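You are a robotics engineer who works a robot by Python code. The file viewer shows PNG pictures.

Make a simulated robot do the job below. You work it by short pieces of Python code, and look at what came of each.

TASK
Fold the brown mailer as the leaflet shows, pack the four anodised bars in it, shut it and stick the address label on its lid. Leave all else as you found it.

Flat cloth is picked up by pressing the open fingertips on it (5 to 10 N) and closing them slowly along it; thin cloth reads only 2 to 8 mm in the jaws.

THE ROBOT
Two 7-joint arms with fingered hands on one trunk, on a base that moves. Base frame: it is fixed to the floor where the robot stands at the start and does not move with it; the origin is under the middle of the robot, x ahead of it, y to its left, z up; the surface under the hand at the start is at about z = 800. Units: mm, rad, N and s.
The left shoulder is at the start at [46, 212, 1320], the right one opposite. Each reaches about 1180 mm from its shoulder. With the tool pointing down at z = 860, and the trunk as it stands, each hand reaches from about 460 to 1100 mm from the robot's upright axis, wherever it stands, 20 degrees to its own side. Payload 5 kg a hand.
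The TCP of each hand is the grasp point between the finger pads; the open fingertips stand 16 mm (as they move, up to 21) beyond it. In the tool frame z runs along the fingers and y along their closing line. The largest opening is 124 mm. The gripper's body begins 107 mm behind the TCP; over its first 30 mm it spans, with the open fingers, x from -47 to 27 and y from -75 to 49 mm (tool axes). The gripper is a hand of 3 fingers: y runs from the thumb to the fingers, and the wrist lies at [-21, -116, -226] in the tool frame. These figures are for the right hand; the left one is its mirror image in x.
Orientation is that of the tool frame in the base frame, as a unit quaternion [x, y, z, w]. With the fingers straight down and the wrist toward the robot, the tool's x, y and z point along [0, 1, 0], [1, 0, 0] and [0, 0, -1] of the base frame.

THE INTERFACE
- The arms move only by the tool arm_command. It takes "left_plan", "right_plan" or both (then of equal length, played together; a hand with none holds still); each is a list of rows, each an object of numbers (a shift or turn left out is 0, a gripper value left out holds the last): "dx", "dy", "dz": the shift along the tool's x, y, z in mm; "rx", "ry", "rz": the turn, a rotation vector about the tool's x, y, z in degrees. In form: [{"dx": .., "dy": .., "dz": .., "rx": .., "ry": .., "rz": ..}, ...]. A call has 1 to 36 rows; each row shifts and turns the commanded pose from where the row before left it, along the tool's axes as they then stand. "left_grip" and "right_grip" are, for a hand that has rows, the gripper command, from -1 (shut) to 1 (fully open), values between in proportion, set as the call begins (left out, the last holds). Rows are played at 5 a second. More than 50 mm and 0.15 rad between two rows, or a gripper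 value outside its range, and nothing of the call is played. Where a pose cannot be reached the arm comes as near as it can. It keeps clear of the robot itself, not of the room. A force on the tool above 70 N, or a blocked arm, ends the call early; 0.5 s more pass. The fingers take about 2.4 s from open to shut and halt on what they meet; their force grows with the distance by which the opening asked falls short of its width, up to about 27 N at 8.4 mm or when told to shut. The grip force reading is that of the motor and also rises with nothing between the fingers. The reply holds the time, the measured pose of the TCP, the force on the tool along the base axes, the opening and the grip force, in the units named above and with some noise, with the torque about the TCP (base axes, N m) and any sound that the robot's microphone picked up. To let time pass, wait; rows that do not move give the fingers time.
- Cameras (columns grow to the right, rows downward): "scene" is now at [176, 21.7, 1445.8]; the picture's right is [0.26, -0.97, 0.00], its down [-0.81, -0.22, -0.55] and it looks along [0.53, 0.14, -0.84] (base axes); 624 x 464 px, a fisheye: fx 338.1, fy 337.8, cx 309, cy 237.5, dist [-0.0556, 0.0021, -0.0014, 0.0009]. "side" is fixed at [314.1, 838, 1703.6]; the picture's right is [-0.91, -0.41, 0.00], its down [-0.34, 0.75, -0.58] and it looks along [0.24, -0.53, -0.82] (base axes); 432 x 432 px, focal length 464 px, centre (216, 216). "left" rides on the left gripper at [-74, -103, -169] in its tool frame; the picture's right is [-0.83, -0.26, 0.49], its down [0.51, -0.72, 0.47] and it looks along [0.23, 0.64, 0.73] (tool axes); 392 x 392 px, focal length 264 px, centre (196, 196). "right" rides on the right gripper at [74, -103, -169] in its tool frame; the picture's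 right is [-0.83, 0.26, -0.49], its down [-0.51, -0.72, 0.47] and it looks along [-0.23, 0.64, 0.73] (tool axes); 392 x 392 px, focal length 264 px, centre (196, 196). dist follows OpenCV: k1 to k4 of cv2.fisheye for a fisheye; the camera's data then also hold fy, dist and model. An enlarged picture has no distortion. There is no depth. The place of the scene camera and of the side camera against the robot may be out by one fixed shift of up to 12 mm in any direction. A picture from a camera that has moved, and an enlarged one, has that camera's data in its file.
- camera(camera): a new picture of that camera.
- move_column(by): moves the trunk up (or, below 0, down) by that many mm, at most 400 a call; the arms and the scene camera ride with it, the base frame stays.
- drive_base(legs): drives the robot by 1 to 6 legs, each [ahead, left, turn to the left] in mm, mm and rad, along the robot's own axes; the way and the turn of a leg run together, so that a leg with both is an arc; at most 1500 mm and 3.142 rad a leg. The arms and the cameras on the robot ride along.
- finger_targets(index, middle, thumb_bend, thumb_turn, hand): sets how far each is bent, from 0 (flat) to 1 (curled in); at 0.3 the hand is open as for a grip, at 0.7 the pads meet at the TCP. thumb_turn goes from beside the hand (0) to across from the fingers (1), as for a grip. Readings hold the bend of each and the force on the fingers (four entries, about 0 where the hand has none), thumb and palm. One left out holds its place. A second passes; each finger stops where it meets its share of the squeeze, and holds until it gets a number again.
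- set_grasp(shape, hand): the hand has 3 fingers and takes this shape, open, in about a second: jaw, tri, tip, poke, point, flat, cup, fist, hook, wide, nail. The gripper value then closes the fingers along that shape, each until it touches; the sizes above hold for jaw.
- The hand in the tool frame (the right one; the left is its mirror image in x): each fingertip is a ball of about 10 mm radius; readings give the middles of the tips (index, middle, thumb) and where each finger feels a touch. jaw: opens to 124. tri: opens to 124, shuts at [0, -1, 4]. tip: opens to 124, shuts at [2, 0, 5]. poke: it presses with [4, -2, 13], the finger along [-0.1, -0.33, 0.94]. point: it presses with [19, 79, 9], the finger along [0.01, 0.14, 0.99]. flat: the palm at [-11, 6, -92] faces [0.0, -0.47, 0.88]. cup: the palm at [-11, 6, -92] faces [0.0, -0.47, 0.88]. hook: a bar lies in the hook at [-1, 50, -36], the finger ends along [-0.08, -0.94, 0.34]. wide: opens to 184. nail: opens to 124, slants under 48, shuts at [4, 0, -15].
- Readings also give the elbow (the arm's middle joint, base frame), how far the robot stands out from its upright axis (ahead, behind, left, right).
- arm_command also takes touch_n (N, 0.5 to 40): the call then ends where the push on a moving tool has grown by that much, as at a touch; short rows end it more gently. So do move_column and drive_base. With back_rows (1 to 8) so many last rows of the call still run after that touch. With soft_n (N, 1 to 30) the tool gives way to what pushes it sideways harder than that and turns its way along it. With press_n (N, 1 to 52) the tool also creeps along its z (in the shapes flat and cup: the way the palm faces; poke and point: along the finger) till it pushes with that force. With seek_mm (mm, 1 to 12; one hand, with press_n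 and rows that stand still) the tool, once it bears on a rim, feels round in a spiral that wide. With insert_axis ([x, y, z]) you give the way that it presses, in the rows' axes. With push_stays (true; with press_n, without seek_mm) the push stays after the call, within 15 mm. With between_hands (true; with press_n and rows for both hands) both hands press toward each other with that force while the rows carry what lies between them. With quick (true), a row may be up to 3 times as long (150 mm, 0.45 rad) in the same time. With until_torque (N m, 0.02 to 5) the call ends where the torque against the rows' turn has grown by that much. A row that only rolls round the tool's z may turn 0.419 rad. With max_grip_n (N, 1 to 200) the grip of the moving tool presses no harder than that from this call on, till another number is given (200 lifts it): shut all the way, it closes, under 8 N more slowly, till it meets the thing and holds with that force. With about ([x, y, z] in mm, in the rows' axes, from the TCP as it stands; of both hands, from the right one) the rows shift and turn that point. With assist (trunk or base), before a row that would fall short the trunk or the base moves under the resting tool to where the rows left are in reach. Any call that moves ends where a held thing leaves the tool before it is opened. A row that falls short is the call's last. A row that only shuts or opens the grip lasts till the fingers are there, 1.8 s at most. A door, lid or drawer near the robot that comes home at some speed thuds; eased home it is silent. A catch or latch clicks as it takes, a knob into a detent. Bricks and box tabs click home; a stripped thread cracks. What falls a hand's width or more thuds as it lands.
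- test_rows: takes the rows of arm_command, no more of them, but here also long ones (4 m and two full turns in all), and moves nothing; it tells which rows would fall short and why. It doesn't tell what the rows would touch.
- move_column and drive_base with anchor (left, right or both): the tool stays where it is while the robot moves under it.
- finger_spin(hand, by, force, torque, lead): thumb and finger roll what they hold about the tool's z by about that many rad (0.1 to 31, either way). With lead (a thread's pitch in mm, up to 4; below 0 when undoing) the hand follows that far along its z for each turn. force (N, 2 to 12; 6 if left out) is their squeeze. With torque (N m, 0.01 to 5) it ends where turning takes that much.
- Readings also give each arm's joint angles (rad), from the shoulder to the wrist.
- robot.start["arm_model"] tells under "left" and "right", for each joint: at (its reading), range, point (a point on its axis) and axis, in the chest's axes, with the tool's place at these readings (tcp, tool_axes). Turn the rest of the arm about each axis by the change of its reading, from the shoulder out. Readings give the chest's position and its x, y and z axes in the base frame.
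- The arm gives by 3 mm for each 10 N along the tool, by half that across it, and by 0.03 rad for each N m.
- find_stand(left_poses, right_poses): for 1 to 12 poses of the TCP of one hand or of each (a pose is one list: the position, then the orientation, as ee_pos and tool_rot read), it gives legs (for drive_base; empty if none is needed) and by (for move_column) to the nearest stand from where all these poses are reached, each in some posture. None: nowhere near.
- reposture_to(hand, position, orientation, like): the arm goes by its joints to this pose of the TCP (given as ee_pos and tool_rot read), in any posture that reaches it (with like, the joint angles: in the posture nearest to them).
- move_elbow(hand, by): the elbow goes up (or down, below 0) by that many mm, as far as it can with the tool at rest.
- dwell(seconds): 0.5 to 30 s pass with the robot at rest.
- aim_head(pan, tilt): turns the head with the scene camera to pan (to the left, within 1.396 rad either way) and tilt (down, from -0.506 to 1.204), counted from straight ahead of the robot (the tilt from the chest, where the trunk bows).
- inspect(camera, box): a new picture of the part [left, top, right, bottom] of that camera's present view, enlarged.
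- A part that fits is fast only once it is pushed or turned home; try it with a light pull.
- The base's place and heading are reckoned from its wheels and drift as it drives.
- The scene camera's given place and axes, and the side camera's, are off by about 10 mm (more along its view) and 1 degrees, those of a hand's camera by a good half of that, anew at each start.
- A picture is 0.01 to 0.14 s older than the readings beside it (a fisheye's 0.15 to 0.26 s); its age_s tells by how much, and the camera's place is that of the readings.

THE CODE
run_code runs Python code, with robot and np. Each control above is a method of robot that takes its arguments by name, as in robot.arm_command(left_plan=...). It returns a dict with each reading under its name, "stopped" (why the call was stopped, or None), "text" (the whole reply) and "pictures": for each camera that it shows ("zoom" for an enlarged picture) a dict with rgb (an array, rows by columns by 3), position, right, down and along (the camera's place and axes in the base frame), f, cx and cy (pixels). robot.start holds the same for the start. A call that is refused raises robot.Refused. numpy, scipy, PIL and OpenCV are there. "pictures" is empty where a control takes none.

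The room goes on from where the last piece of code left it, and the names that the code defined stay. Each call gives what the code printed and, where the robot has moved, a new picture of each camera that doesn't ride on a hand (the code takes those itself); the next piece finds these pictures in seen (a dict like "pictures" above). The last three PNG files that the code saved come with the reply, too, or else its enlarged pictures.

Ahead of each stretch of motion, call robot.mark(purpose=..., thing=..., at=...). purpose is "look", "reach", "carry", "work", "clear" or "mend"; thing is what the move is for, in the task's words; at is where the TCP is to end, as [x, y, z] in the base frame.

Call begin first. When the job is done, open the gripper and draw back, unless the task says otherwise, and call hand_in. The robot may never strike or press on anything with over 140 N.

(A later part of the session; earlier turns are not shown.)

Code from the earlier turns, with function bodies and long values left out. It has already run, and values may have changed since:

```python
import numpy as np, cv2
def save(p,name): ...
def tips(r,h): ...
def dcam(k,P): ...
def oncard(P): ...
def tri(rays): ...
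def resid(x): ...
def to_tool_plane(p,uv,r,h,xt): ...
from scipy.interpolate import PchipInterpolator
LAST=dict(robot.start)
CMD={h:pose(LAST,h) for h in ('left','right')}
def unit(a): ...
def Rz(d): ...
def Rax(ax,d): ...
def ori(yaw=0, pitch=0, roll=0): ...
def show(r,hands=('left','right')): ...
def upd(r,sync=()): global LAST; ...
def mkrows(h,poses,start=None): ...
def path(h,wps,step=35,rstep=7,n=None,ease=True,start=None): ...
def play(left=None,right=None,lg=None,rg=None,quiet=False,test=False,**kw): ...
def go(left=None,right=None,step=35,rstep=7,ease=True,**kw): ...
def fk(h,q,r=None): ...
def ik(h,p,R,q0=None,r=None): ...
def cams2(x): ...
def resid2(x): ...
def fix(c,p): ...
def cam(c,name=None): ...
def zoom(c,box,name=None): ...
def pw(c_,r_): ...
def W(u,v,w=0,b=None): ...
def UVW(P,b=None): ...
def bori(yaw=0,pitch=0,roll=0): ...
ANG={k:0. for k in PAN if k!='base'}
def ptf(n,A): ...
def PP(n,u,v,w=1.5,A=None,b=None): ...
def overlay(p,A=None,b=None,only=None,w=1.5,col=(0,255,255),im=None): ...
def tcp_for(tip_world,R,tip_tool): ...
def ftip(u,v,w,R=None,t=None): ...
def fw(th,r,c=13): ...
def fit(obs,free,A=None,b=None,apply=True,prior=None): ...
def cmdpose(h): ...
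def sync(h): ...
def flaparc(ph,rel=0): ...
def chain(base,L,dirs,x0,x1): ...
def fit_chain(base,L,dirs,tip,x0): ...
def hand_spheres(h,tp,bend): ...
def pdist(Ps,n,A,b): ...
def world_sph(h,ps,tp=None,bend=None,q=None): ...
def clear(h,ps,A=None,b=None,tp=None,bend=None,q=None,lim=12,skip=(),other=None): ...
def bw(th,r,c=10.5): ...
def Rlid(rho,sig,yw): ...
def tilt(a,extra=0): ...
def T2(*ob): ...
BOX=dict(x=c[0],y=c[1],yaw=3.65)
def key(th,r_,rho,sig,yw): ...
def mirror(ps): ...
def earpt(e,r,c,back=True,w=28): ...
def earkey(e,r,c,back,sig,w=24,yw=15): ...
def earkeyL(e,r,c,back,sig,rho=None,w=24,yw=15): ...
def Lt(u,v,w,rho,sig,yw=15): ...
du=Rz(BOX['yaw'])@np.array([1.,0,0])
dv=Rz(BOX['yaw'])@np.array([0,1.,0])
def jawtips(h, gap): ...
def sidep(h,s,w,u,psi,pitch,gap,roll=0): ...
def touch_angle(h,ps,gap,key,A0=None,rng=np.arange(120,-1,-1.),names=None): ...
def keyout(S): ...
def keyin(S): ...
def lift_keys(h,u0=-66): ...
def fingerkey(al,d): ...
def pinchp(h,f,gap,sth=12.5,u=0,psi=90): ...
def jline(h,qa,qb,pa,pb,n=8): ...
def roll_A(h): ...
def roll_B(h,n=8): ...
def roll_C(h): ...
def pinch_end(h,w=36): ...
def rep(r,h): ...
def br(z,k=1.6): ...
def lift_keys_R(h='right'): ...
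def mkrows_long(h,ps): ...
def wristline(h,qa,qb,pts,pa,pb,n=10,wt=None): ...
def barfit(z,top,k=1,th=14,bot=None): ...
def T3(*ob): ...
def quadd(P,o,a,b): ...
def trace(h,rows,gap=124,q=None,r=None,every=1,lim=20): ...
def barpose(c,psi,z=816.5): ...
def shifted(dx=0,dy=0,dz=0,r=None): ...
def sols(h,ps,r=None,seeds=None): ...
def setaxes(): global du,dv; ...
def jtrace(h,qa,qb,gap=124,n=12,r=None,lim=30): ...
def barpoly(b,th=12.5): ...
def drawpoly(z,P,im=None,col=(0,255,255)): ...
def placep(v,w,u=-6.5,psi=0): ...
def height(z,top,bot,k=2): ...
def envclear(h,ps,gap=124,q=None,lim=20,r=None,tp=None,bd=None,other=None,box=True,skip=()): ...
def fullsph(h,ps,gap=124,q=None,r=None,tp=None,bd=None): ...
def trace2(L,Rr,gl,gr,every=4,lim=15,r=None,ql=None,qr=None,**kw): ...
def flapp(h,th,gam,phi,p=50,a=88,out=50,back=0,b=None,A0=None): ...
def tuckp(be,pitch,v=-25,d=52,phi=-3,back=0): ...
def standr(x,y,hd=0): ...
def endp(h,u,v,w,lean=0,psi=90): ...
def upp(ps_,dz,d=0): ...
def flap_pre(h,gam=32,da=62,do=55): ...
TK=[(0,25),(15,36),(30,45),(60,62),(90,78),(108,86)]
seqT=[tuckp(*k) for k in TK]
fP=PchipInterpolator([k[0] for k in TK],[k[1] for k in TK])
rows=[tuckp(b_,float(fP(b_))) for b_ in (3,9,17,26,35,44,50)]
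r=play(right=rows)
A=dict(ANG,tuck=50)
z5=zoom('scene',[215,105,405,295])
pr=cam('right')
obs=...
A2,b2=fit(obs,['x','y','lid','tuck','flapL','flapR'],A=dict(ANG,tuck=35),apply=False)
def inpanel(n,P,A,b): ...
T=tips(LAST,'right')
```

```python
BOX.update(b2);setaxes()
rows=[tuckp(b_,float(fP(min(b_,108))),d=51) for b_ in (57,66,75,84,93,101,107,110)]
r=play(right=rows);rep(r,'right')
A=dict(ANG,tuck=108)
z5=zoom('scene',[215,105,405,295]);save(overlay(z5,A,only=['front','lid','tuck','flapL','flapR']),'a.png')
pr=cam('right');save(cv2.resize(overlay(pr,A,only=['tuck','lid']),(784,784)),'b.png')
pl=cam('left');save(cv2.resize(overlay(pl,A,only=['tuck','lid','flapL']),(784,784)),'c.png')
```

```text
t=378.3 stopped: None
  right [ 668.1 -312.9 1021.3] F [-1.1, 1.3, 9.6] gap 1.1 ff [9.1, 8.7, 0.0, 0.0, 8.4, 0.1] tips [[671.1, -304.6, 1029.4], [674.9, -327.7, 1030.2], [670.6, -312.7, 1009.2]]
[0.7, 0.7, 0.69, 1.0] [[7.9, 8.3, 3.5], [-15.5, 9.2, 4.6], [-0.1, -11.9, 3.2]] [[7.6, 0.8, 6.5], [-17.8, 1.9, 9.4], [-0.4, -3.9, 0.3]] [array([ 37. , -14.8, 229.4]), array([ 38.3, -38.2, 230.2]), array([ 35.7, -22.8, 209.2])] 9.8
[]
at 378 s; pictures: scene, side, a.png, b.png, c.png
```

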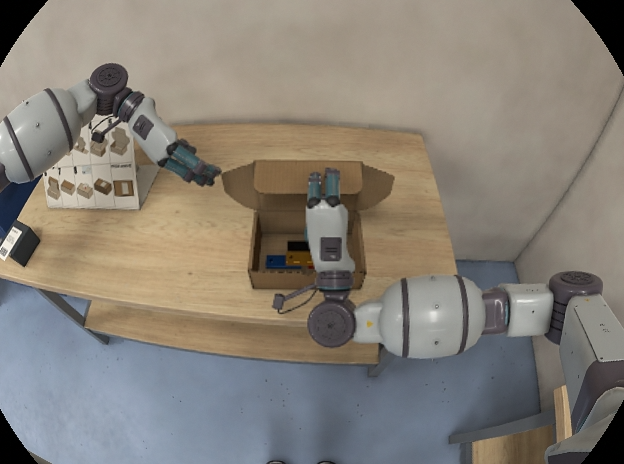

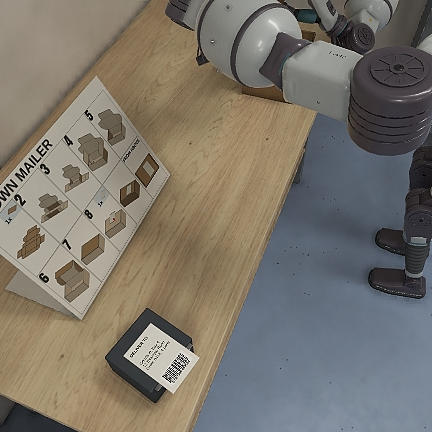

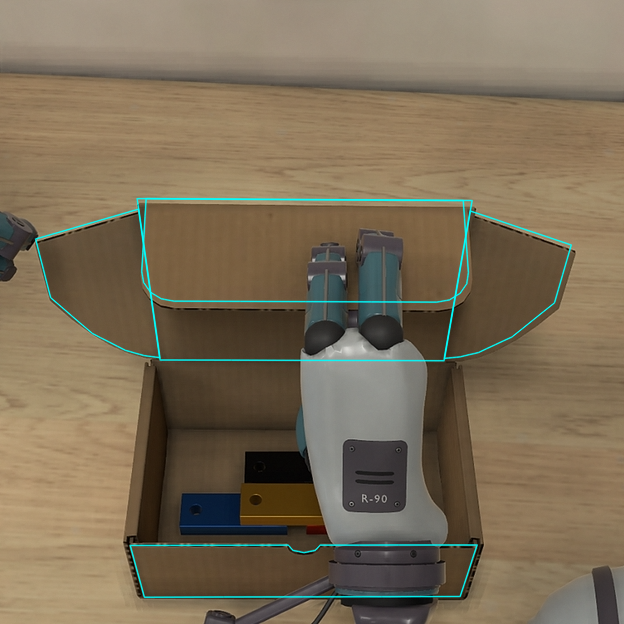

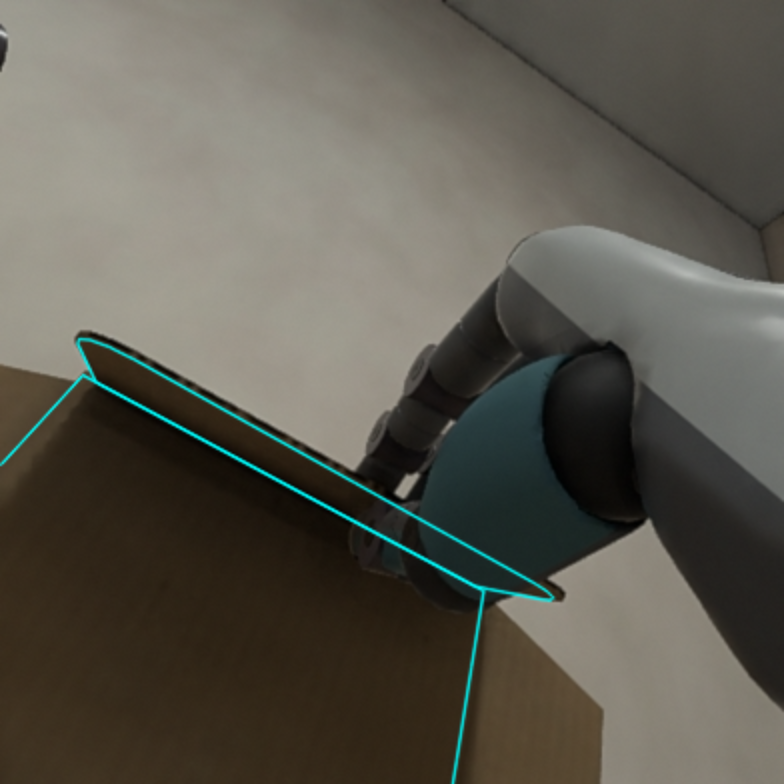

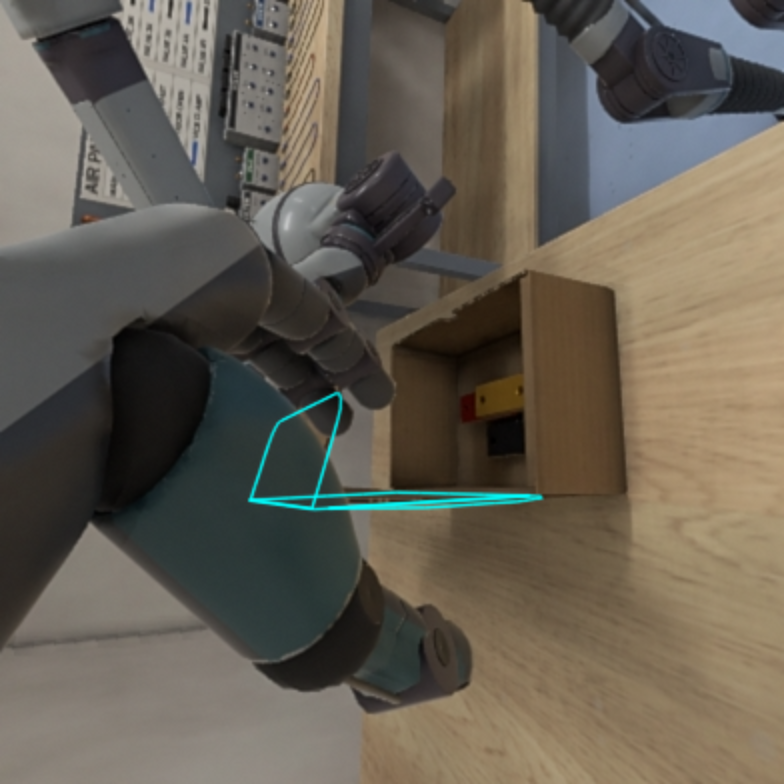

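```python
ANG['tuck']=68
p0,R0_=CMD['right']
rel=[(p0+[0,0,dz],R0_) for dz in (5,10,15,20,24,27)]
back=(p0+[0,0,32]-62*du,bori(3,76))
rowsA=rel+path('right',[back],n=4,start=rel[-1])
qa,e,_=ik('right',*back);preR=flap_pre('right');qb,e,_=ik('right',*preR,q0=LAST['left_joint angles'])
JR,Q=wristline('right',qa,qb,[W(-45,-110,240),W(-15,-200,232),W(35,-232,234)],back,preR,16)
for ps_,qq in zip(JR,Q): print(UVW(ps_[0]).round(),ps_[1][:,2].round(2),qq.round(1),envclear('right',ps_,70,qq))
rowsB=path('right',JR,step=36,rstep=8,start=back);print(len(rowsB))
FK=[(2.5,32,-3),(20,30,-3),(45,20,-3),(70,10,-3),(97,-3,-3),(97,-3,20),(97,-3,45)]
t=robot.test_rows(right_plan=mkrows_long('right',rowsA[5::2]+path('right',JR,n=20,ease=False,start=back)+[flapp('right',*k) for k in FK]))['text'];print(t)
t=robot.test_rows(left_plan=mkrows_long('left',[flapp('left',*k) for k in FK]))['text'];print(t)
ql=np.array(LAST['left_joint angles']);qr=qb
for k in FK:
    A0=dict(ANG);ANG.update(flapL=k[0],flapR=k[0],lid=90+k[2]-ANG['back'])
    ql,qr=trace2([flapp('left',*k)],[flapp('right',*k)],3,3,lim=12,ql=ql,qr=qr,skip=('flapL','flapR'));ANG.update(A0)
```

```text
[-34. -46. 246.] [ 0.91  0.04 -0.4 ] [ 1.2  0.8 -1.7  2.4 -1.  -1.6  1.4] []
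[-39. -67. 244.] [ 0.86 -0.09 -0.51] [ 1.3  0.8 -1.7  2.5 -0.8 -1.6  1.2] []
[-43. -89. 242.] [ 0.81 -0.21 -0.55] [ 1.3  0.9 -1.6  2.5 -0.5 -1.5  0.9] []
[ -45. -110.  240.] [ 0.76 -0.32 -0.56] [ 1.4  0.9 -1.6  2.5 -0.3 -1.5  0.7] []
[ -44. -134.  238.] [ 0.73 -0.41 -0.54] [ 1.4  0.9 -1.6  2.5 -0.1 -1.5  0.4] ['tuck-middle2 18']
[ -36. -160.  235.] [ 0.71 -0.49 -0.51] [ 1.5  1.  -1.5  2.5  0.1 -1.5  0.2] []
[ -26. -184.  233.] [ 0.69 -0.53 -0.49] [ 1.5  1.  -1.5  2.5  0.4 -1.5 -0.1] []
[ -15. -200.  232.] [ 0.69 -0.53 -0.5 ] [ 1.6  1.  -1.5  2.4  0.6 -1.5 -0.3] []
[  -4. -211.  232.] [ 0.68 -0.5  -0.54] [ 1.6  1.  -1.5  2.3  0.8 -1.4 -0.6] []
[   9. -221.  233.] [ 0.66 -0.44 -0.61] [ 1.7  1.  -1.4  2.2  1.  -1.4 -0.9] []
[  22. -228.  234.] [ 0.61 -0.35 -0.71] [ 1.7  1.  -1.4  2.1  1.3 -1.4 -1.1] []
[  35. -232.  234.] [ 0.54 -0.23 -0.81] [ 1.7  1.  -1.4  2.   1.5 -1.4 -1.4] []
[  47. -232.  234.] [ 0.46 -0.06 -0.89] [ 1.7  1.  -1.4  1.9  1.7 -1.4 -1.6] []
[  59. -229.  234.] [ 0.37  0.14 -0.92] [ 1.7  1.  -1.4  1.8  1.9 -1.4 -1.9] []
[  71. -223.  234.] [ 0.3   0.35 -0.88] [ 1.7  1.  -1.5  1.6  2.2 -1.4 -2.1] []
[  83. -214.  234.] [ 0.26  0.56 -0.78] [ 1.7  1.  -1.5  1.5  2.4 -1.3 -2.4] []
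30
right hand would fall short: row 8, 9, 10, 11, 12, 13 (row 8: joint 4 at its end (1 is at the shoulder); short by 12.0 mm and 0.157 rad; another posture of the arm reaches the last pose; with assist the robot looks for a place from which the rows are in reach)
right fingertips at the last pose, as now bent (base frame): [[626.0, -388.0, 901.0], [629.0, -388.0, 925.0], [627.0, -409.0, 908.0]]
every row is in reach
left fingertips at the last pose, as now bent (base frame): [[614.0, -250.0, 903.0], [616.0, -248.0, 926.0], [597.0, -140.0, 906.0]]
0 L [ 697. -127.  972.] [ 1.6  0.9 -1.5  1.6  2.3 -1.2 -2.3] 0 [] | R [ 731. -444.  972.] [ 1.6  0.9 -1.5  1.5  2.3 -1.2 -2.4] 0 []
0 L [ 682. -132.  973.] [ 1.6  1.  -1.6  1.8  2.2 -0.9 -2.1] 0 [] | R [ 715. -442.  973.] [ 1.6  1.  -1.5  1.7  2.3 -0.9 -2.1] 0 []
0 L [ 665. -146.  974.] [ 1.7  1.1 -1.7  2.   2.  -0.6 -1.7] 0 [] | R [ 696. -432.  974.] [ 1.7  1.1 -1.6  1.9  2.  -0.6 -1.8] 0 []
0 L [ 655. -166.  975.] [ 1.6  1.1 -1.6  2.1  1.3 -0.5 -0.9] 0 [] | R [ 682. -414.  975.] [ 1.6  1.1 -1.6  2.1  1.5 -0.5 -1.1] 0 []
0 L [ 655. -190.  975.] [ 1.4  1.  -1.4  2.2  0.8 -0.7 -0.3] 0 [] | R [ 677. -391.  975.] [ 1.5  1.  -1.4  2.2  0.9 -0.7 -0.4] 0 []
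0 L [ 622. -193.  949.] [ 1.   1.  -1.2  2.3  0.  -0.7 -0.1] 0 [] | R [ 644. -394.  949.] [ 1.   1.1 -1.2  2.3  0.1 -0.6 -0.2] 0 []
0 L [ 601. -196.  909.] [ 0.7  1.  -1.2  2.2 -1.1 -0.6  0.3] 0 ['spL-thumbtip 11'] | R [ 623. -397.  909.] [ 0.2  0.7 -0.6  2.2 -0.6 -0.2 -0.4] 0 ['spR-thumbtip 11']
at 378 s; pictures: scene, side
```

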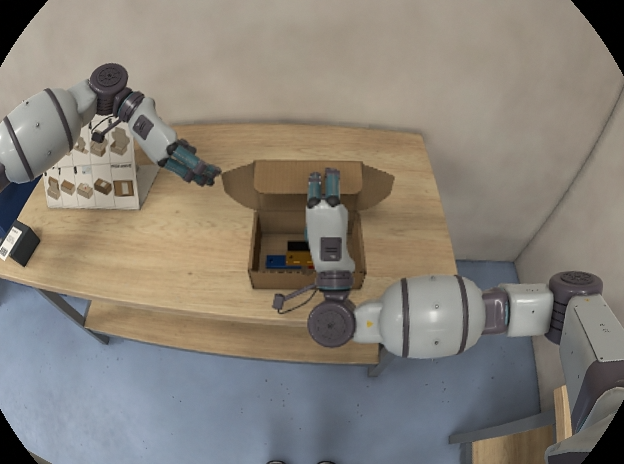

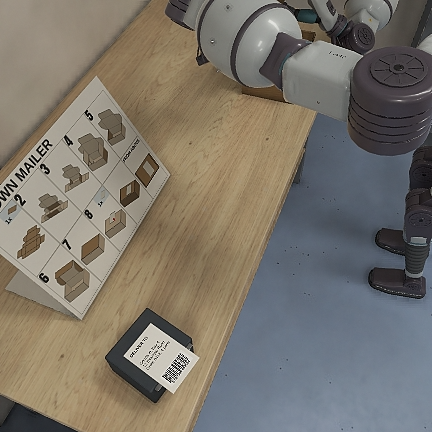

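```python
side=(p0+[0,0,27]-125*dv-12*du,bori(5,74))
rowsA=rel+path('right',[side],n=5,start=rel[-1])
wR=[(W(22,-205,235),bori(22,48)),(W(25,-235,230),bori(65,22)),(W(50,-235,232),bori(110,15)),preR]
rowsB=path('right',wR,step=36,rstep=8,start=side);print(len(rowsB))
qq=trace('right',rowsA[5:],75,every=2,lim=6);qq=trace('right',rowsB,50,q=qq,every=2,lim=15)
t=robot.test_rows(right_plan=mkrows_long('right',rowsA[5::2]+rowsB+[flapp('right',*k) for k in FK]))['text'];print(t)
```

```text
24
0 [ 671. -315. 1043.] [ 1.2  0.7 -1.7  2.  -1.3 -1.6  1.8] err 0 wr 543 elb [ 419. -788. 1060.] []
2 [ 671. -360. 1043.] [ 1.2  0.8 -1.7  2.1 -1.3 -1.5  1.9] err 0 wr 512 elb [ 399. -838. 1088.] []
4 [ 672. -425. 1043.] [ 1.2  1.  -1.7  2.2 -1.2 -1.4  2. ] err 0 wr 476 elb [ 360. -902. 1136.] []
5 [ 672. -440. 1043.] [ 1.3  1.  -1.7  2.2 -1.2 -1.4  2. ] err 0 wr 470 elb [ 349. -916. 1148.] []
0 [ 673. -448. 1042.] [ 1.3  1.1 -1.7  2.3 -1.1 -1.3  2. ] err 0 wr 461 elb [ 339. -929. 1163.] []
2 [ 675. -477. 1038.] [ 1.4  1.2 -1.7  2.3 -0.9 -1.   2. ] err 0 wr 441 elb [ 296. -971. 1219.] []
4 [ 677. -498. 1035.] [ 1.5  1.4 -1.7  2.3 -0.7 -0.6  2. ] err 0 wr 447 elb [ 262. -993. 1261.] []
6 [ 679. -511. 1032.] [ 1.6  1.4 -1.7  2.2 -0.6 -0.2  1.9] err 0 wr 485 elb [ 249. -999. 1282.] []
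8 [ 680. -521. 1031.] [ 2.   1.4 -2.   2.1 -0.6  0.2  2. ] err 0 wr 531 elb [ 270. -993. 1314.] []
10 [ 683. -525. 1030.] [ 2.   1.3 -2.   1.9 -0.7  0.5  2. ] err 0 wr 581 elb [ 307. -977. 1328.] []
12 [ 689. -524. 1030.] [ 2.   1.2 -2.   1.8 -0.6  0.8  1.8] err 0 wr 632 elb [ 346. -955. 1328.] []
14 [ 698. -524. 1031.] [ 2.   1.1 -1.9  1.6 -0.5  1.   1.6] err 0 wr 681 elb [ 391. -924. 1330.] []
16 [ 708. -522. 1032.] [ 2.   0.9 -1.9  1.5 -0.5  1.3  1.5] err 0 wr 724 elb [ 434. -885. 1334.] []
18 [ 717. -518. 1033.] [ 2.   1.  -1.9  1.5 -0.6  1.3  1.2] err 0 wr 718 elb [ 428. -891. 1326.] []
20 [ 727. -510. 1033.] [ 1.9  1.  -1.8  1.5 -0.6  1.3  1. ] err 0 wr 713 elb [ 424. -895. 1317.] []
22 [ 736. -501. 1034.] [ 1.9  1.  -1.8  1.5 -0.6  1.3  0.7] err 0 wr 711 elb [ 422. -897. 1308.] []
23 [ 738. -498. 1034.] [ 1.9  1.  -1.7  1.5 -0.6  1.3  0.7] err 0 wr 711 elb [ 421. -898. 1305.] []
every row is in reach
right fingertips at the last pose, as now bent (base frame): [[626.0, -388.0, 901.0], [629.0, -388.0, 925.0], [627.0, -408.0, 908.0]]
at 378 s; pictures: scene, side
```

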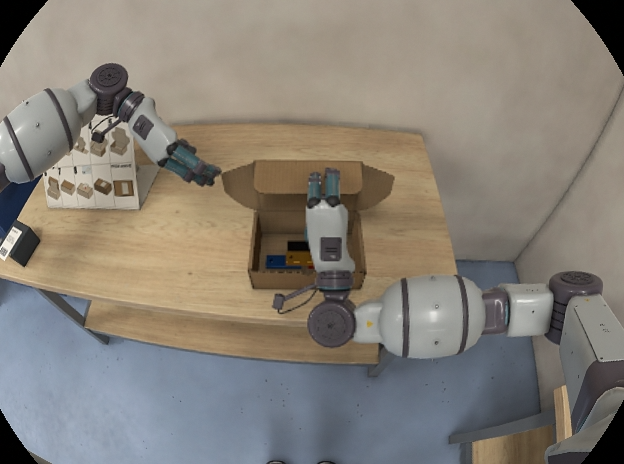

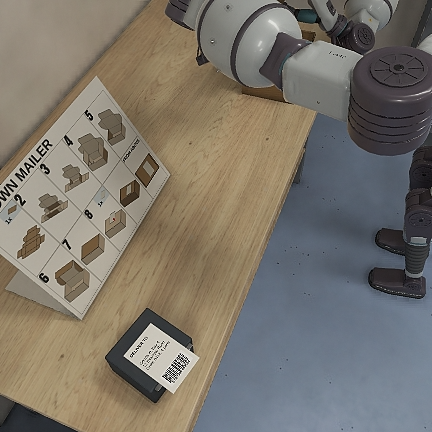

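```python
qq2=qq.copy()
fk_=PchipInterpolator(np.arange(len(FK)),np.array(FK))
for s in np.linspace(0,6,13):
    qq2,e,pts=ik('right',*flapp('right',*fk_(s)),q0=qq2);print(fk_(s).round(),qq2.round(1),round(e),pts[3].round())
```

```text
[ 2. 32. -3.] [ 1.8  0.9 -1.8  1.5 -0.6  1.1  0.7] 0 [ 445. -872. 1279.]
[10. 31. -3.] [ 1.8  1.  -1.8  1.6 -0.7  1.   0.8] 0 [ 429. -889. 1284.]
[20. 30. -3.] [ 1.8  1.  -1.8  1.7 -0.7  0.8  0.9] 0 [ 412. -905. 1290.]
[32. 26. -3.] [ 1.9  1.  -1.9  1.8 -0.8  0.7  1.1] 0 [ 400. -916. 1299.]
[45. 20. -3.] [ 1.9  1.1 -2.   1.9 -0.9  0.5  1.2] 0 [ 394. -921. 1313.]
[57. 15. -3.] [ 2.1  1.  -2.1  2.  -1.1  0.3  1.5] 0 [ 399. -917. 1342.]
[70. 10. -3.] [ 2.4  0.9 -2.5  2.1 -1.   0.   1.6] 0 [ 432. -865. 1440.]
[87.  2. -3.] [ 2.4  0.8 -2.5  2.1  0.1 -0.2  0.7] 0 [ 445. -847. 1449.]
[97. -3. -3.] [ 2.4  0.8 -2.5  2.2  0.1 -0.3  0.8] 0 [ 455. -835. 1450.]
[97. -3.  6.] [ 2.2  0.9 -2.4  2.2 -0.1 -0.5  0.8] 0 [ 445. -864. 1400.]
[97. -3. 20.] [ 2.   0.9 -2.4  2.3 -0.5 -0.7  0.8] 0 [ 434. -885. 1328.]
[97. -3. 32.] [ 1.8  0.9 -2.4  2.3 -0.8 -0.9  0.8] 0 [ 434. -884. 1275.]
[97. -3. 45.] [ 1.7  0.9 -2.4  2.2 -1.1 -1.1  0.8] 0 [ 439. -868. 1226.]
at 378 s; pictures: none, as the robot has not moved
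```

```python
side=(p0+[0,0,27]-120*dv-8*du,bori(2,72))
rowsA=rel+path('right',[side],n=5,start=rel[-1])
wR=[(W(35,-228,225),bori(3,38)),(W(35,-262,215),bori(25,2,-8)),(W(42,-265,218),Rax(du,-12)@bori(75,-5)),(W(62,-245,228),Rax(du,3)@bori(120,5)),preR]
rowsB=path('right',wR,step=36,rstep=8.3,start=side);print(len(rowsB))
qq=trace('right',rowsA[5:],75,every=5,lim=6);qq=trace('right',rowsB,50,q=qq,every=2,lim=15)
t=robot.test_rows(right_plan=mkrows_long('right',rowsA[5::2]+rowsB))['text'];print(t)
```

```text
29
0 [ 671. -315. 1043.] [ 1.2  0.7 -1.7  2.  -1.3 -1.6  1.8] err 0 wr 543 elb [ 419. -788. 1060.] []
5 [ 676. -435. 1043.] [ 1.3  1.  -1.7  2.2 -1.1 -1.4  1.9] err 0 wr 465 elb [ 357. -906. 1140.] []
0 [ 678. -446. 1040.] [ 1.3  1.  -1.7  2.3 -1.  -1.4  1.9] err 0 wr 455 elb [ 350. -917. 1152.] []
2 [ 687. -487. 1032.] [ 1.4  1.2 -1.7  2.3 -0.7 -1.2  1.8] err 0 wr 426 elb [ 322. -953. 1201.] []
4 [ 692. -517. 1025.] [ 1.5  1.2 -1.6  2.4 -0.2 -1.1  1.7] err 0 wr 419 elb [ 304. -972. 1243.] []
6 [ 694. -536. 1019.] [ 1.7  1.3 -1.7  2.3  0.2 -0.9  1.3] err 0 wr 439 elb [ 296. -980. 1274.] []
8 [ 695. -548. 1016.] [ 1.8  1.3 -1.7  2.2  0.7 -0.9  0.9] err 0 wr 476 elb [ 313. -973. 1296.] []
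10 [ 697. -551. 1015.] [ 1.9  1.2 -1.7  2.1  1.1 -0.9  0.5] err 0 wr 516 elb [ 336. -961. 1309.] []
12 [ 699. -552. 1016.] [ 1.9  1.2 -1.7  2.   1.4 -0.9  0. ] err 0 wr 551 elb [ 353. -951. 1315.] []
14 [ 701. -553. 1017.] [ 1.9  1.1 -1.7  1.9  1.6 -1.  -0.3] err 0 wr 587 elb [ 377. -934. 1318.] []
16 [ 704. -553. 1018.] [ 1.9  1.1 -1.7  1.8  1.8 -1.1 -0.7] err 0 wr 620 elb [ 398. -918. 1317.] []
18 [ 709. -548. 1021.] [ 1.9  1.  -1.6  1.7  2.  -1.2 -1. ] err 0 wr 654 elb [ 404. -913. 1303.] []
20 [ 715. -540. 1025.] [ 1.8  1.  -1.6  1.6  2.1 -1.3 -1.4] err 0 wr 694 elb [ 421. -897. 1288.] []
22 [ 721. -531. 1028.] [ 1.8  0.9 -1.5  1.5  2.3 -1.5 -1.6] err 0 wr 734 elb [ 444. -872. 1273.] []
24 [ 727. -520. 1031.] [ 1.7  1.  -1.5  1.5  2.3 -1.4 -1.9] err 0 wr 721 elb [ 430. -886. 1263.] []
26 [ 734. -507. 1033.] [ 1.6  1.  -1.4  1.5  2.3 -1.4 -2.2] err 0 wr 713 elb [ 418. -895. 1250.] []
28 [ 738. -498. 1034.] [ 1.6  1.  -1.4  1.5  2.3 -1.4 -2.3] err 0 wr 711 elb [ 412. -898. 1240.] []
every row is in reach
right fingertips at the last pose, as now bent (base frame): [[729.0, -497.0, 1027.0], [738.0, -480.0, 1041.0], [749.0, -502.0, 1032.0]]
at 378 s; pictures: scene, side
```

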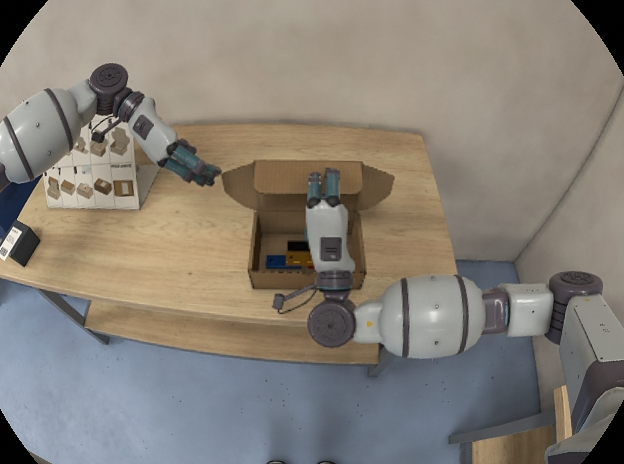

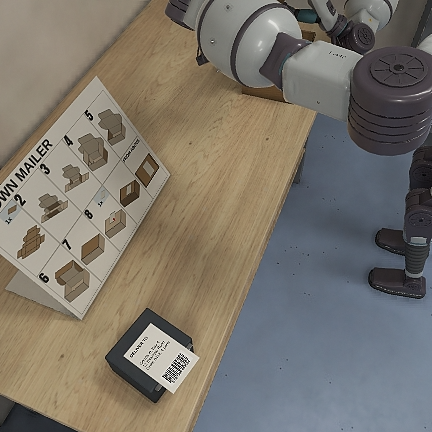

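```python
preR=flap_pre('right',25);preL=flap_pre('left',25)
rowsB=path('right',wR[:-1]+[preR],step=36,rstep=8.3,start=side);n=len(rowsB)
t=robot.test_rows(right_plan=mkrows_long('right',rowsA[7::3]+rowsB))['text'];print(t,n);assert 'every row is in reach' in t
robot.mark(purpose='clear',thing='tuck flap of the mailer',at=side[0].round().tolist())
r=play(right=rowsA,rg=76/62-1);assert r['stopped'] is None
robot.mark(purpose='reach',thing='side flaps of the lid',at=flapp('right',2.5,25,-3)[0].round().tolist())
r=play(right=rowsB,left=path('left',[preL],n=6),rg=44/62-1,lg=44/62-1);print(r['left_joint angles'],r['right_joint angles'])
z5=zoom('scene',[215,105,405,295]);save(overlay(z5,only=['front','lid','tuck','flapL','flapR']),'a.png');save(br(z5,1.3),'b.png')
pl=cam('left');pr=cam('right');save(cv2.resize(np.hstack([overlay(pl,only=['tuck','lid','flapL','outL']),overlay(pr,only=['tuck','lid','flapR','outR'])]),(1400,700)),'c.png')
```

```text
every row is in reach
right fingertips at the last pose, as now bent (base frame): [[729.0, -499.0, 1027.0], [736.0, -480.0, 1041.0], [750.0, -501.0, 1032.0]] 29
t=381.0 stopped: None
  right [ 676.1 -435.2 1043.6] F [-1.0, -0.4, 0.3] gap 73.8 ff [0.0, 0.1, 0.0, 0.0, 0.0, 0.0] tips [[693.3, -424.1, 1086.9], [696.8, -448.0, 1087.5], [665.1, -436.8, 995.2]]
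t=387.2 stopped: None
  left [ 693.1  -72.8 1034.3] F [0.1, 0.2, 0.1] gap 44.0 ff [0.0, 0.0, 0.0, 0.0, 0.0, 0.0] tips [[663.8, -88.0, 1026.5], [676.7, -102.5, 1041.4], [721.4, -56.7, 1030.1]]
  right [ 738.1 -498.8 1034.9] F [0.3, 0.3, -1.5] gap 44.3 ff [0.0, 0.0, 0.1, 0.1, 0.0, 0.0] tips [[706.6, -491.0, 1026.7], [714.8, -472.6, 1042.4], [769.6, -508.8, 1031.2]]
[1.696, 0.958, -1.471, 1.532, 2.384, -1.389, -2.417] [1.651, 0.946, -1.398, 1.477, 2.365, -1.475, -2.45]
at 387 s; pictures: scene, side, a.png, b.png, c.png
```

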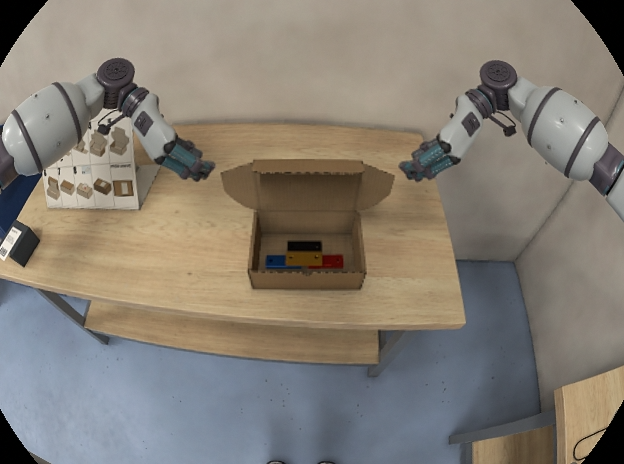

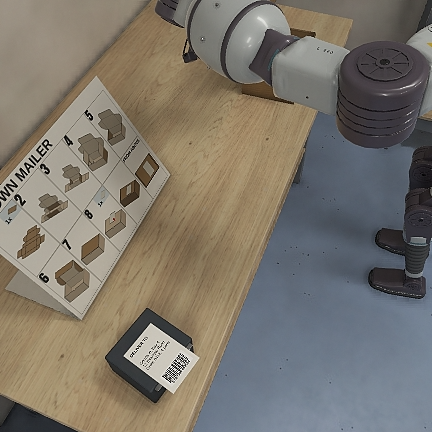

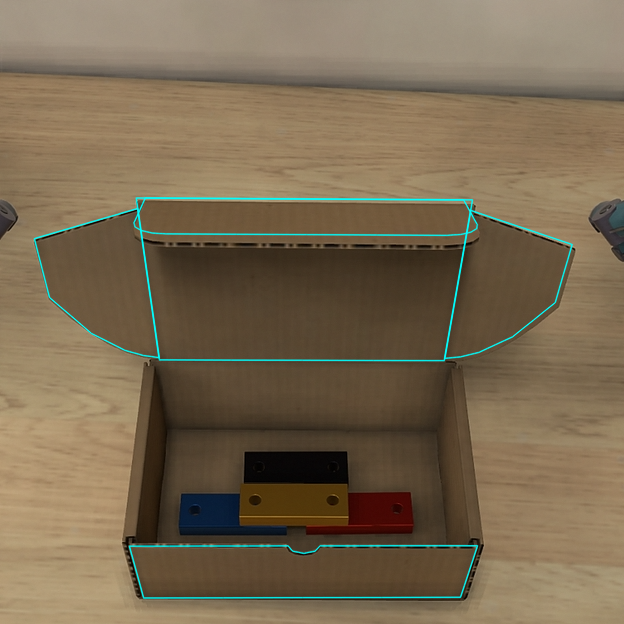

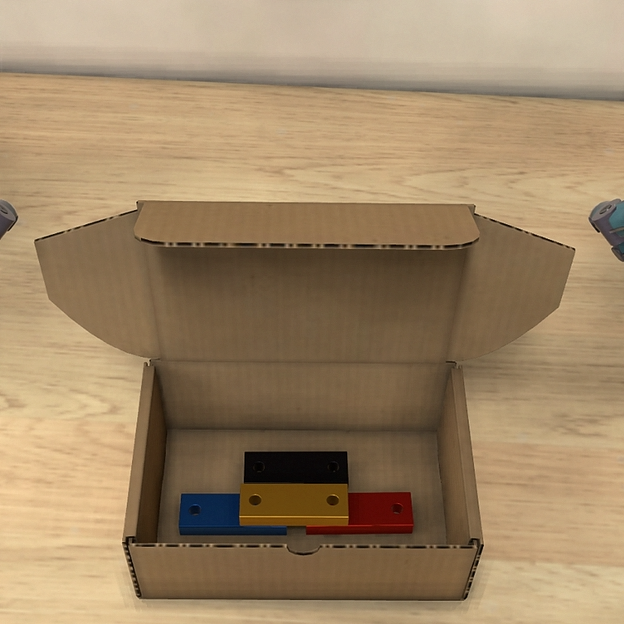

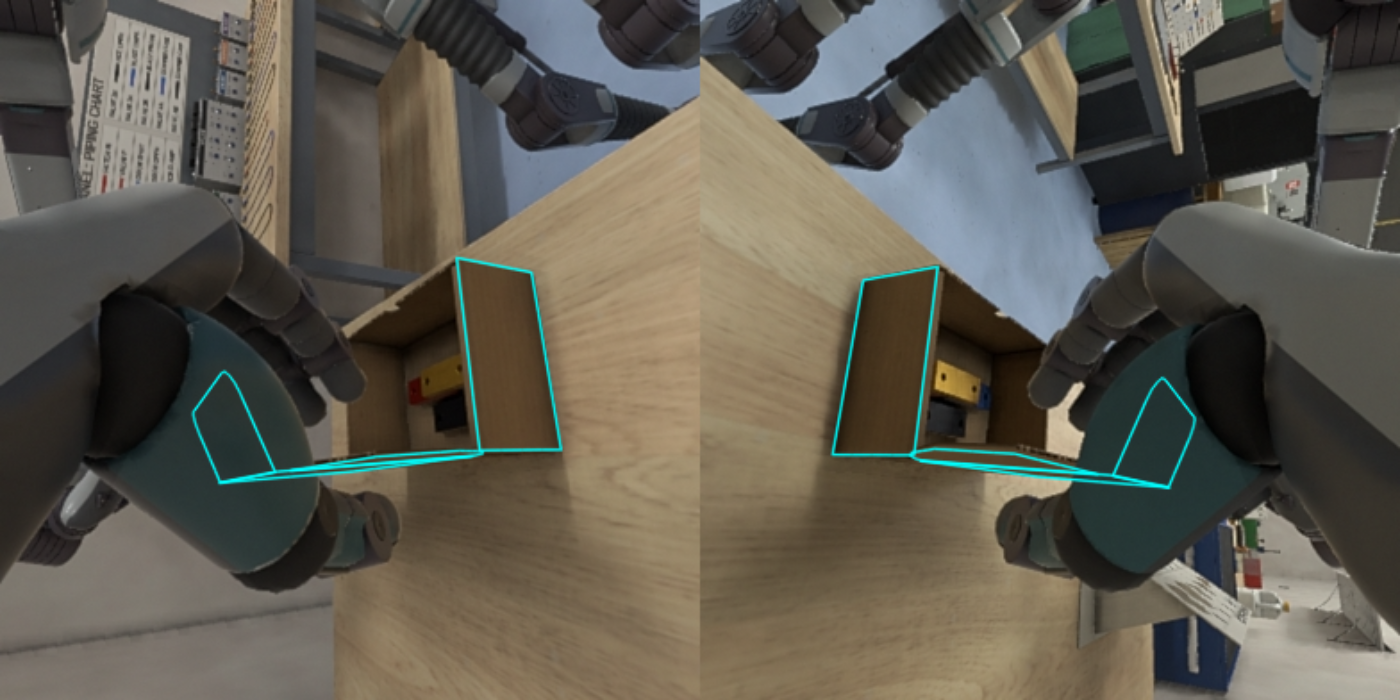

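```python
obs=[(z5,'base',(-78.5,118,0),(136,599)),(z5,'base',(-78.5,-118,0),(466,599)),(z5,'lid',(306.3,107.4,1.5),(137,202)),(z5,'lid',(306.3,-107.4,1.5),(474,204)),(z5,'flapL',(274,178,1.5),(35,241)),(z5,'flapR',(274,-178,1.5),(575,250)),(z5,'tuck',(380.3,0,1.5),(307,245)),(z5,'outL',(-77.4,199,0),(122,542)),(z5,'outR',(-77.4,-199,0),(484,543)),(z5,'back',(157,0,3),(302,361))]
fit(obs,['x','y','yaw','lid','flapL','flapR','tuck']);setaxes()
phi0=ANG['back']+ANG['lid']-90;print(phi0)
FK=[(2.5,24,phi0),(20,24,phi0),(45,23,phi0),(70,20,phi0),(99,14,phi0),(99,14,20),(99,14,44)]
ql=np.array(LAST['left_joint angles']);qr=np.array(LAST['right_joint angles'])
for k in FK:
    A0=dict(ANG);ANG.update(flapL=k[0],flapR=k[0],lid=90+k[2]-ANG['back'])
    ql,qr=trace2([flapp('left',*k)],[flapp('right',*k)],3,3,lim=25,ql=ql,qr=qr,skip=('flapL','flapR'));ANG.update(A0)
fk_=PchipInterpolator(np.arange(len(FK)),np.array(FK))
ss=np.linspace(0,6,25)
print(robot.test_rows(left_plan=mkrows_long('left',[flapp('left',*fk_(s)) for s in ss]),right_plan=mkrows_long('right',[flapp('right',*fk_(s)) for s in ss]))['text'])
```

```text
{'x': 632.7, 'y': -294.1, 'yaw': 6.0, 'lid': 1.0, 'flapL': 0.9, 'flapR': 5.0, 'tuck': 69.1} res mm [2.6 1.1 0.3 0.2 0.2 0.6 0.2 1.  1.2 0.8]
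-1.3728365028138114
0 L [ 695. -127.  972.] [ 1.6  0.9 -1.5  1.5  2.3 -1.3 -2.5] 0 ['lid-middletip 24'] | R [ 728. -445.  972.] [ 1.6  0.9 -1.4  1.5  2.3 -1.4 -2.5] 0 ['lid-middletip 24']
0 L [ 680. -132.  973.] [ 1.6  1.  -1.5  1.8  2.3 -1.  -2.2] 0 ['lid-middletip 24'] | R [ 713. -443.  973.] [ 1.6  1.  -1.4  1.7  2.2 -1.  -2.2] 0 ['lid-middletip 24']
0 L [ 663. -146.  973.] [ 1.7  1.1 -1.6  2.   1.8 -0.5 -1.5] 0 ['lid-middletip 23', 'tuck-middle0 24'] | R [ 693. -432.  973.] [ 1.6  1.1 -1.5  2.   1.9 -0.6 -1.6] 0 ['lid-middletip 23', 'tuck-middle0 24']
0 L [ 653. -167.  973.] [ 1.4  1.  -1.3  2.2  0.9 -0.7 -0.5] 0 ['lid-middletip 24', 'tuck-middle0 14'] | R [ 679. -414.  973.] [ 1.4  1.1 -1.3  2.2  1.  -0.7 -0.7] 0 ['lid-middletip 24', 'tuck-middle0 14']
0 L [ 653. -193.  973.] [ 1.3  0.9 -1.2  2.3  0.5 -1.1  0. ] 0 ['lid-middle2 19', 'tuck-middle0 -1'] | R [ 674. -389.  973.] [ 1.2  0.9 -1.2  2.3  0.5 -1.1 -0. ] 0 ['lid-middle2 19', 'tuck-middle0 -1']
0 L [ 623. -196.  949.] [ 1.   0.9 -1.3  2.3 -0.2 -1.   0.2] 0 ['lid-middle2 19', 'tuck-middle0 -1'] | R [ 644. -392.  949.] [ 0.9  0.9 -1.2  2.3 -0.2 -0.9  0.1] 0 ['lid-middle2 19', 'tuck-middle0 -1']
0 L [ 603. -198.  911.] [ 0.8  0.9 -1.4  2.2 -1.1 -1.   0.5] 0 ['front-thumb1 13', 'lid-middle2 19', 'tuck-middle0 -1', 'earFL-thumb1 15', 'outL-thumb2 10', 'spL-thumb2 8', 'inL-thumb2 9'] | R [ 623. -394.  911.] [ 0.7  0.9 -1.3  2.2 -1.1 -0.9  0.5] 0 ['front-thumb1 13', 'lid-middle2 19', 'tuck-middle0 -1', 'earFR-thumb1 15', 'outR-thumb2 10', 'spR-thumb2 8', 'inR-thumb2 9']
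every row is in reach
left fingertips at the last pose, as now bent (base frame): [[619.0, -228.0, 911.0], [619.0, -220.0, 933.0], [594.0, -168.0, 901.0]]
right fingertips at the last pose, as now bent (base frame): [[633.0, -362.0, 911.0], [636.0, -369.0, 935.0], [620.0, -426.0, 902.0]]
at 387 s; pictures: scene, side
```

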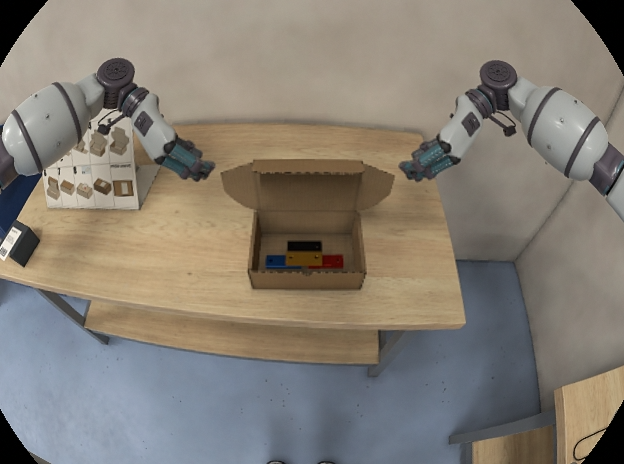

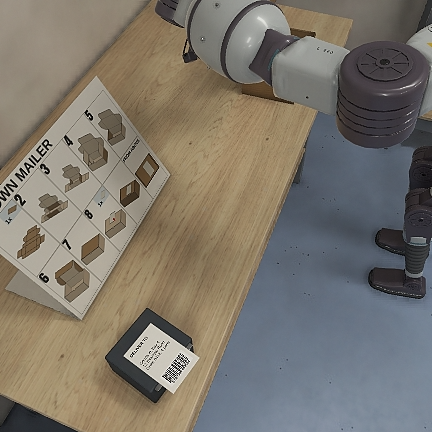

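```python
def evalflap(p,a,out,phiE,gam=14):
    res=[]
    for k in ((99,gam,phi0),(99,gam,phiE)):
        A0=dict(ANG);ANG.update(flapL=k[0],flapR=k[0],lid=90+k[2]-ANG['back'])
        ps_=flapp('right',*k,p=p,a=a,out=out);res.append(envclear('right',ps_,3,None,16,skip=('flapL','flapR','earFR','inR','outR')));ANG.update(A0)
    return res
for p,a,out,ph in ((50,80,50,40),(43,88,50,40),(43,84,50,40),(40,88,52,40),(36,92,52,38),(45,84,53,38)):
    print(p,a,out,ph,evalflap(p,a,out,ph))
```

```text
50 80 50 40 [['tuck-middle0 1'], ['tuck-middle0 1', 'spR-thumb2 11']]
43 88 50 40 [['tuck-middle0 9'], ['tuck-middle0 9', 'spR-thumb1 14']]
43 84 50 40 [['tuck-middle0 11'], ['front-thumb1 14', 'tuck-middle0 11', 'spR-thumb1 10']]
40 88 52 40 [['tuck-middle0 16'], ['front-thumb1 13', 'tuck-middle0 16', 'spR-thumb1 10']]
36 92 52 38 [[], ['spR-thumb1 15']]
45 84 53 38 [['tuck-middle0 10'], ['tuck-middle0 10', 'spR-thumb2 14']]
at 387 s; pictures: none, as the robot has not moved
```

```python
FP=dict(p=40,a=90,out=52)
FK=[(2.5,24,phi0),(20,24,phi0),(45,23,phi0),(70,20,phi0),(99,14,phi0),(99,14,20),(99,14,39)]
fk_=PchipInterpolator(np.arange(len(FK)),np.array(FK))
gl=flapp('left',*FK[0],**FP);gr=flapp('right',*FK[0],**FP)
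rl=path('left',[gl],n=6);rr=path('right',[gr],n=6)
trace2(rl,rr,44,44,lim=12,every=5)
print(envclear('left',gl,3,ik('left',*gl)[0],60))
t=robot.test_rows(left_plan=mkrows_long('left',rl+[flapp('left',*fk_(s),**FP) for s in ss]),right_plan=mkrows_long('right',rr+[flapp('right',*fk_(s),**FP) for s in ss]))['text'];print(t);assert 'every row is in reach' in t
robot.mark(purpose='reach',thing='side flaps of the lid',at=gr[0].round().tolist())
r=play(left=rl,right=rr);assert r['stopped'] is None
r=play(left=[gl]*8,right=[gr]*8,lg=-1,rg=-1,max_grip_n=8);rep(r,'left');rep(r,'right')
z5=zoom('scene',[200,105,420,325]);save(overlay(z5,only=['front','lid','tuck','flapL','flapR']),'a.png')
```

```text
0 L [ 692.  -77. 1028.] [ 1.7  1.  -1.5  1.5  2.4 -1.4 -2.4] 0 [] | R [ 737. -493. 1028.] [ 1.6  0.9 -1.4  1.5  2.4 -1.5 -2.5] 0 []
2 L [ 693.  -98. 1004.] [ 1.6  0.9 -1.5  1.5  2.4 -1.3 -2.5] 0 [] | R [ 733. -473. 1004.] [ 1.6  0.9 -1.4  1.5  2.4 -1.4 -2.5] 0 ['flapR-middletip 10']
3 L [ 694. -110.  991.] [ 1.6  0.9 -1.4  1.6  2.4 -1.3 -2.6] 0 [] | R [ 731. -462.  991.] [ 1.5  0.9 -1.4  1.5  2.4 -1.3 -2.6] 0 ['flapR-middletip 10']
4 L [ 694. -119.  980.] [ 1.6  0.9 -1.4  1.6  2.4 -1.2 -2.6] 0 [] | R [ 729. -452.  980.] [ 1.5  0.9 -1.4  1.5  2.4 -1.3 -2.6] 0 ['flapR-middletip 12']
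5 L [ 695. -125.  974.] [ 1.5  0.9 -1.4  1.6  2.4 -1.2 -2.6] 0 [] | R [ 728. -447.  974.] [ 1.5  0.9 -1.4  1.5  2.4 -1.3 -2.6] 0 []
['lid-middletip 28', 'tuck-middle2 52', 'flapL-middletip -4']
every row is in reach
left fingertips at the last pose, as now bent (base frame): [[620.0, -227.0, 919.0], [619.0, -220.0, 941.0], [593.0, -168.0, 911.0]]
right fingertips at the last pose, as now bent (base frame): [[635.0, -362.0, 919.0], [635.0, -368.0, 943.0], [620.0, -425.0, 911.0]]
t=388.8 stopped: None
  left [ 694.9 -125.   974.1] F [-0.6, 0.0, 1.1] gap 44.0 ff [0.0, 0.0, 0.0, 0.0, 0.0, 0.1] tips [[666.4, -140.9, 965.0], [676.9, -153.2, 983.3], [723.9, -110.0, 971.1]]
  right [ 728.8 -448.4  975.1] F [-0.1, 0.1, 0.1] gap 44.3 ff [0.0, 0.1, 0.0, 0.0, 0.1, 0.0] tips [[698.1, -439.3, 965.4], [704.5, -423.8, 984.7], [760.6, -457.7, 972.8]]
t=392.1 stopped: None
  left [ 694.7 -124.9  974. ] F [-0.1, -1.4, 0.4] gap 4.6 ff [2.3, 3.4, 0.0, 0.0, 5.5, 0.0] tips [[687.9, -126.6, 965.5], [693.3, -141.8, 982.5], [706.9, -120.1, 970.9]]
  right [ 728.6 -448.6  974.9] F [-0.4, -0.4, 0.1] gap 4.2 ff [3.4, 2.9, 0.0, 0.0, 5.9, 0.0] tips [[720.4, -448.0, 965.9], [723.3, -431.1, 984.7], [740.9, -450.5, 972.8]]
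[0.71, 0.69, 0.68, 1.0] [[-8.0, 6.5, 3.9], [15.1, 10.4, 4.8], [-0.5, -12.9, 3.7]] [[-6.6, -0.9, 5.8], [16.4, 3.9, 7.7], [-1.2, -5.2, -0.4]] [array([ 72.3, 160.9, 165.5]), array([ 76.2, 145.2, 182.5]), array([ 91.9, 165.3, 170.9])] 8.5
[]
[0.71, 0.69, 0.68, 1.0] [[8.5, 7.7, 4.2], [-16.7, 11.3, 4.9], [-0.2, -12.2, 3.1]] [[7.1, -0.5, 7.1], [-17.6, 5.0, 7.5], [1.8, -3.8, -0.2]] [array([  71.1, -162.2,  165.9]), array([  75.8, -145.7,  184.7]), array([  91.2, -166.8,  172.8])] 8.5
[]
at 392 s; pictures: scene, side, a.png
```

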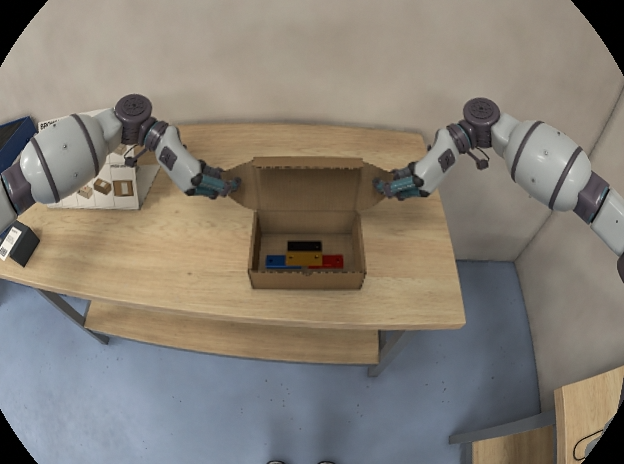

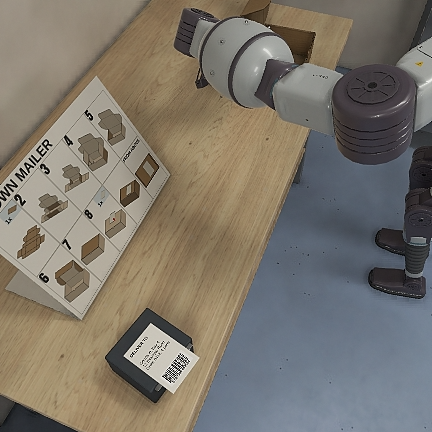

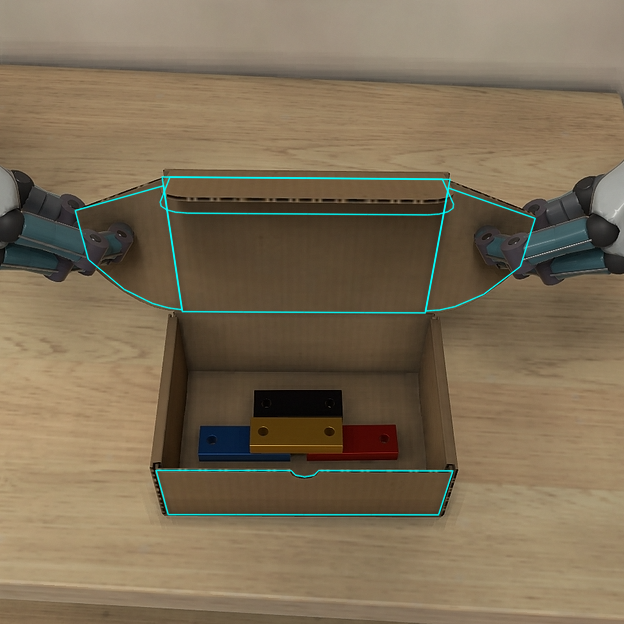

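```python
fg=PchipInterpolator([k[0] for k in FK[:5]],[k[1] for k in FK[:5]])
ths=(6,12,19,26,33,40,47,54,60)
robot.mark(purpose='work',thing='side flaps of the lid',at=flapp('right',99,14,phi0,**FP)[0].round().tolist())
r=play(left=[flapp('left',t_,float(fg(t_)),phi0,**FP) for t_ in ths],right=[flapp('right',t_,float(fg(t_)),phi0,**FP) for t_ in ths]);rep(r,'left');rep(r,'right')
A=dict(ANG,flapL=60,flapR=60)
z5=zoom('scene',[215,115,405,305]);save(overlay(z5,A,only=['front','lid','flapL','flapR']),'a.png')
pl=cam('left');pr=cam('right');save(cv2.resize(np.hstack([overlay(pl,A,only=['tuck','lid','flapL','outL']),overlay(pr,A,only=['tuck','lid','flapR','outR'])]),(1400,700)),'c.png')
```

```text
t=394.6 stopped: None
  left [ 653.8 -159.2  976.2] F [-0.9, -0.6, 0.8] gap 4.2 ff [1.3, 6.5, 0.0, 0.0, 6.4, 0.1] tips [[650.4, -164.5, 967.9], [666.7, -172.4, 984.7], [657.1, -145.1, 974.8]]
  right [ 681.8 -424.3  975.8] F [-0.1, -0.5, -0.6] gap 4.2 ff [2.3, 4.2, 0.0, 0.1, 6.4, 0.1] tips [[676.8, -419.1, 966.8], [692.6, -409.0, 983.7], [686.8, -435.8, 973.8]]
[0.71, 0.68, 0.67, 1.0] [[-8.3, 5.5, 3.1], [15.3, 12.5, 4.5], [0.6, -14.2, 2.9]] [[-6.1, -2.9, 7.5], [20.4, 7.1, 13.3], [-1.8, -6.6, -0.2]] [array([ 31.1, 127.1, 167.9]), array([ 46.5, 117.5, 184.7]), array([ 39.8, 145.6, 174.8])] 8.0
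[]
[0.71, 0.69, 0.68, 1.0] [[9.1, 6.2, 3.3], [-15.3, 12.1, 5.6], [0.2, -12.4, 2.7]] [[8.0, -0.7, 6.0], [-18.2, 6.5, 9.3], [2.2, -4.7, -0.4]] [array([  30.8, -128.9,  166.8]), array([  47.6, -120.5,  183.7]), array([  38.9, -146.5,  173.8])] 8.1
[]
at 395 s; pictures: scene, side, a.png, c.png
```

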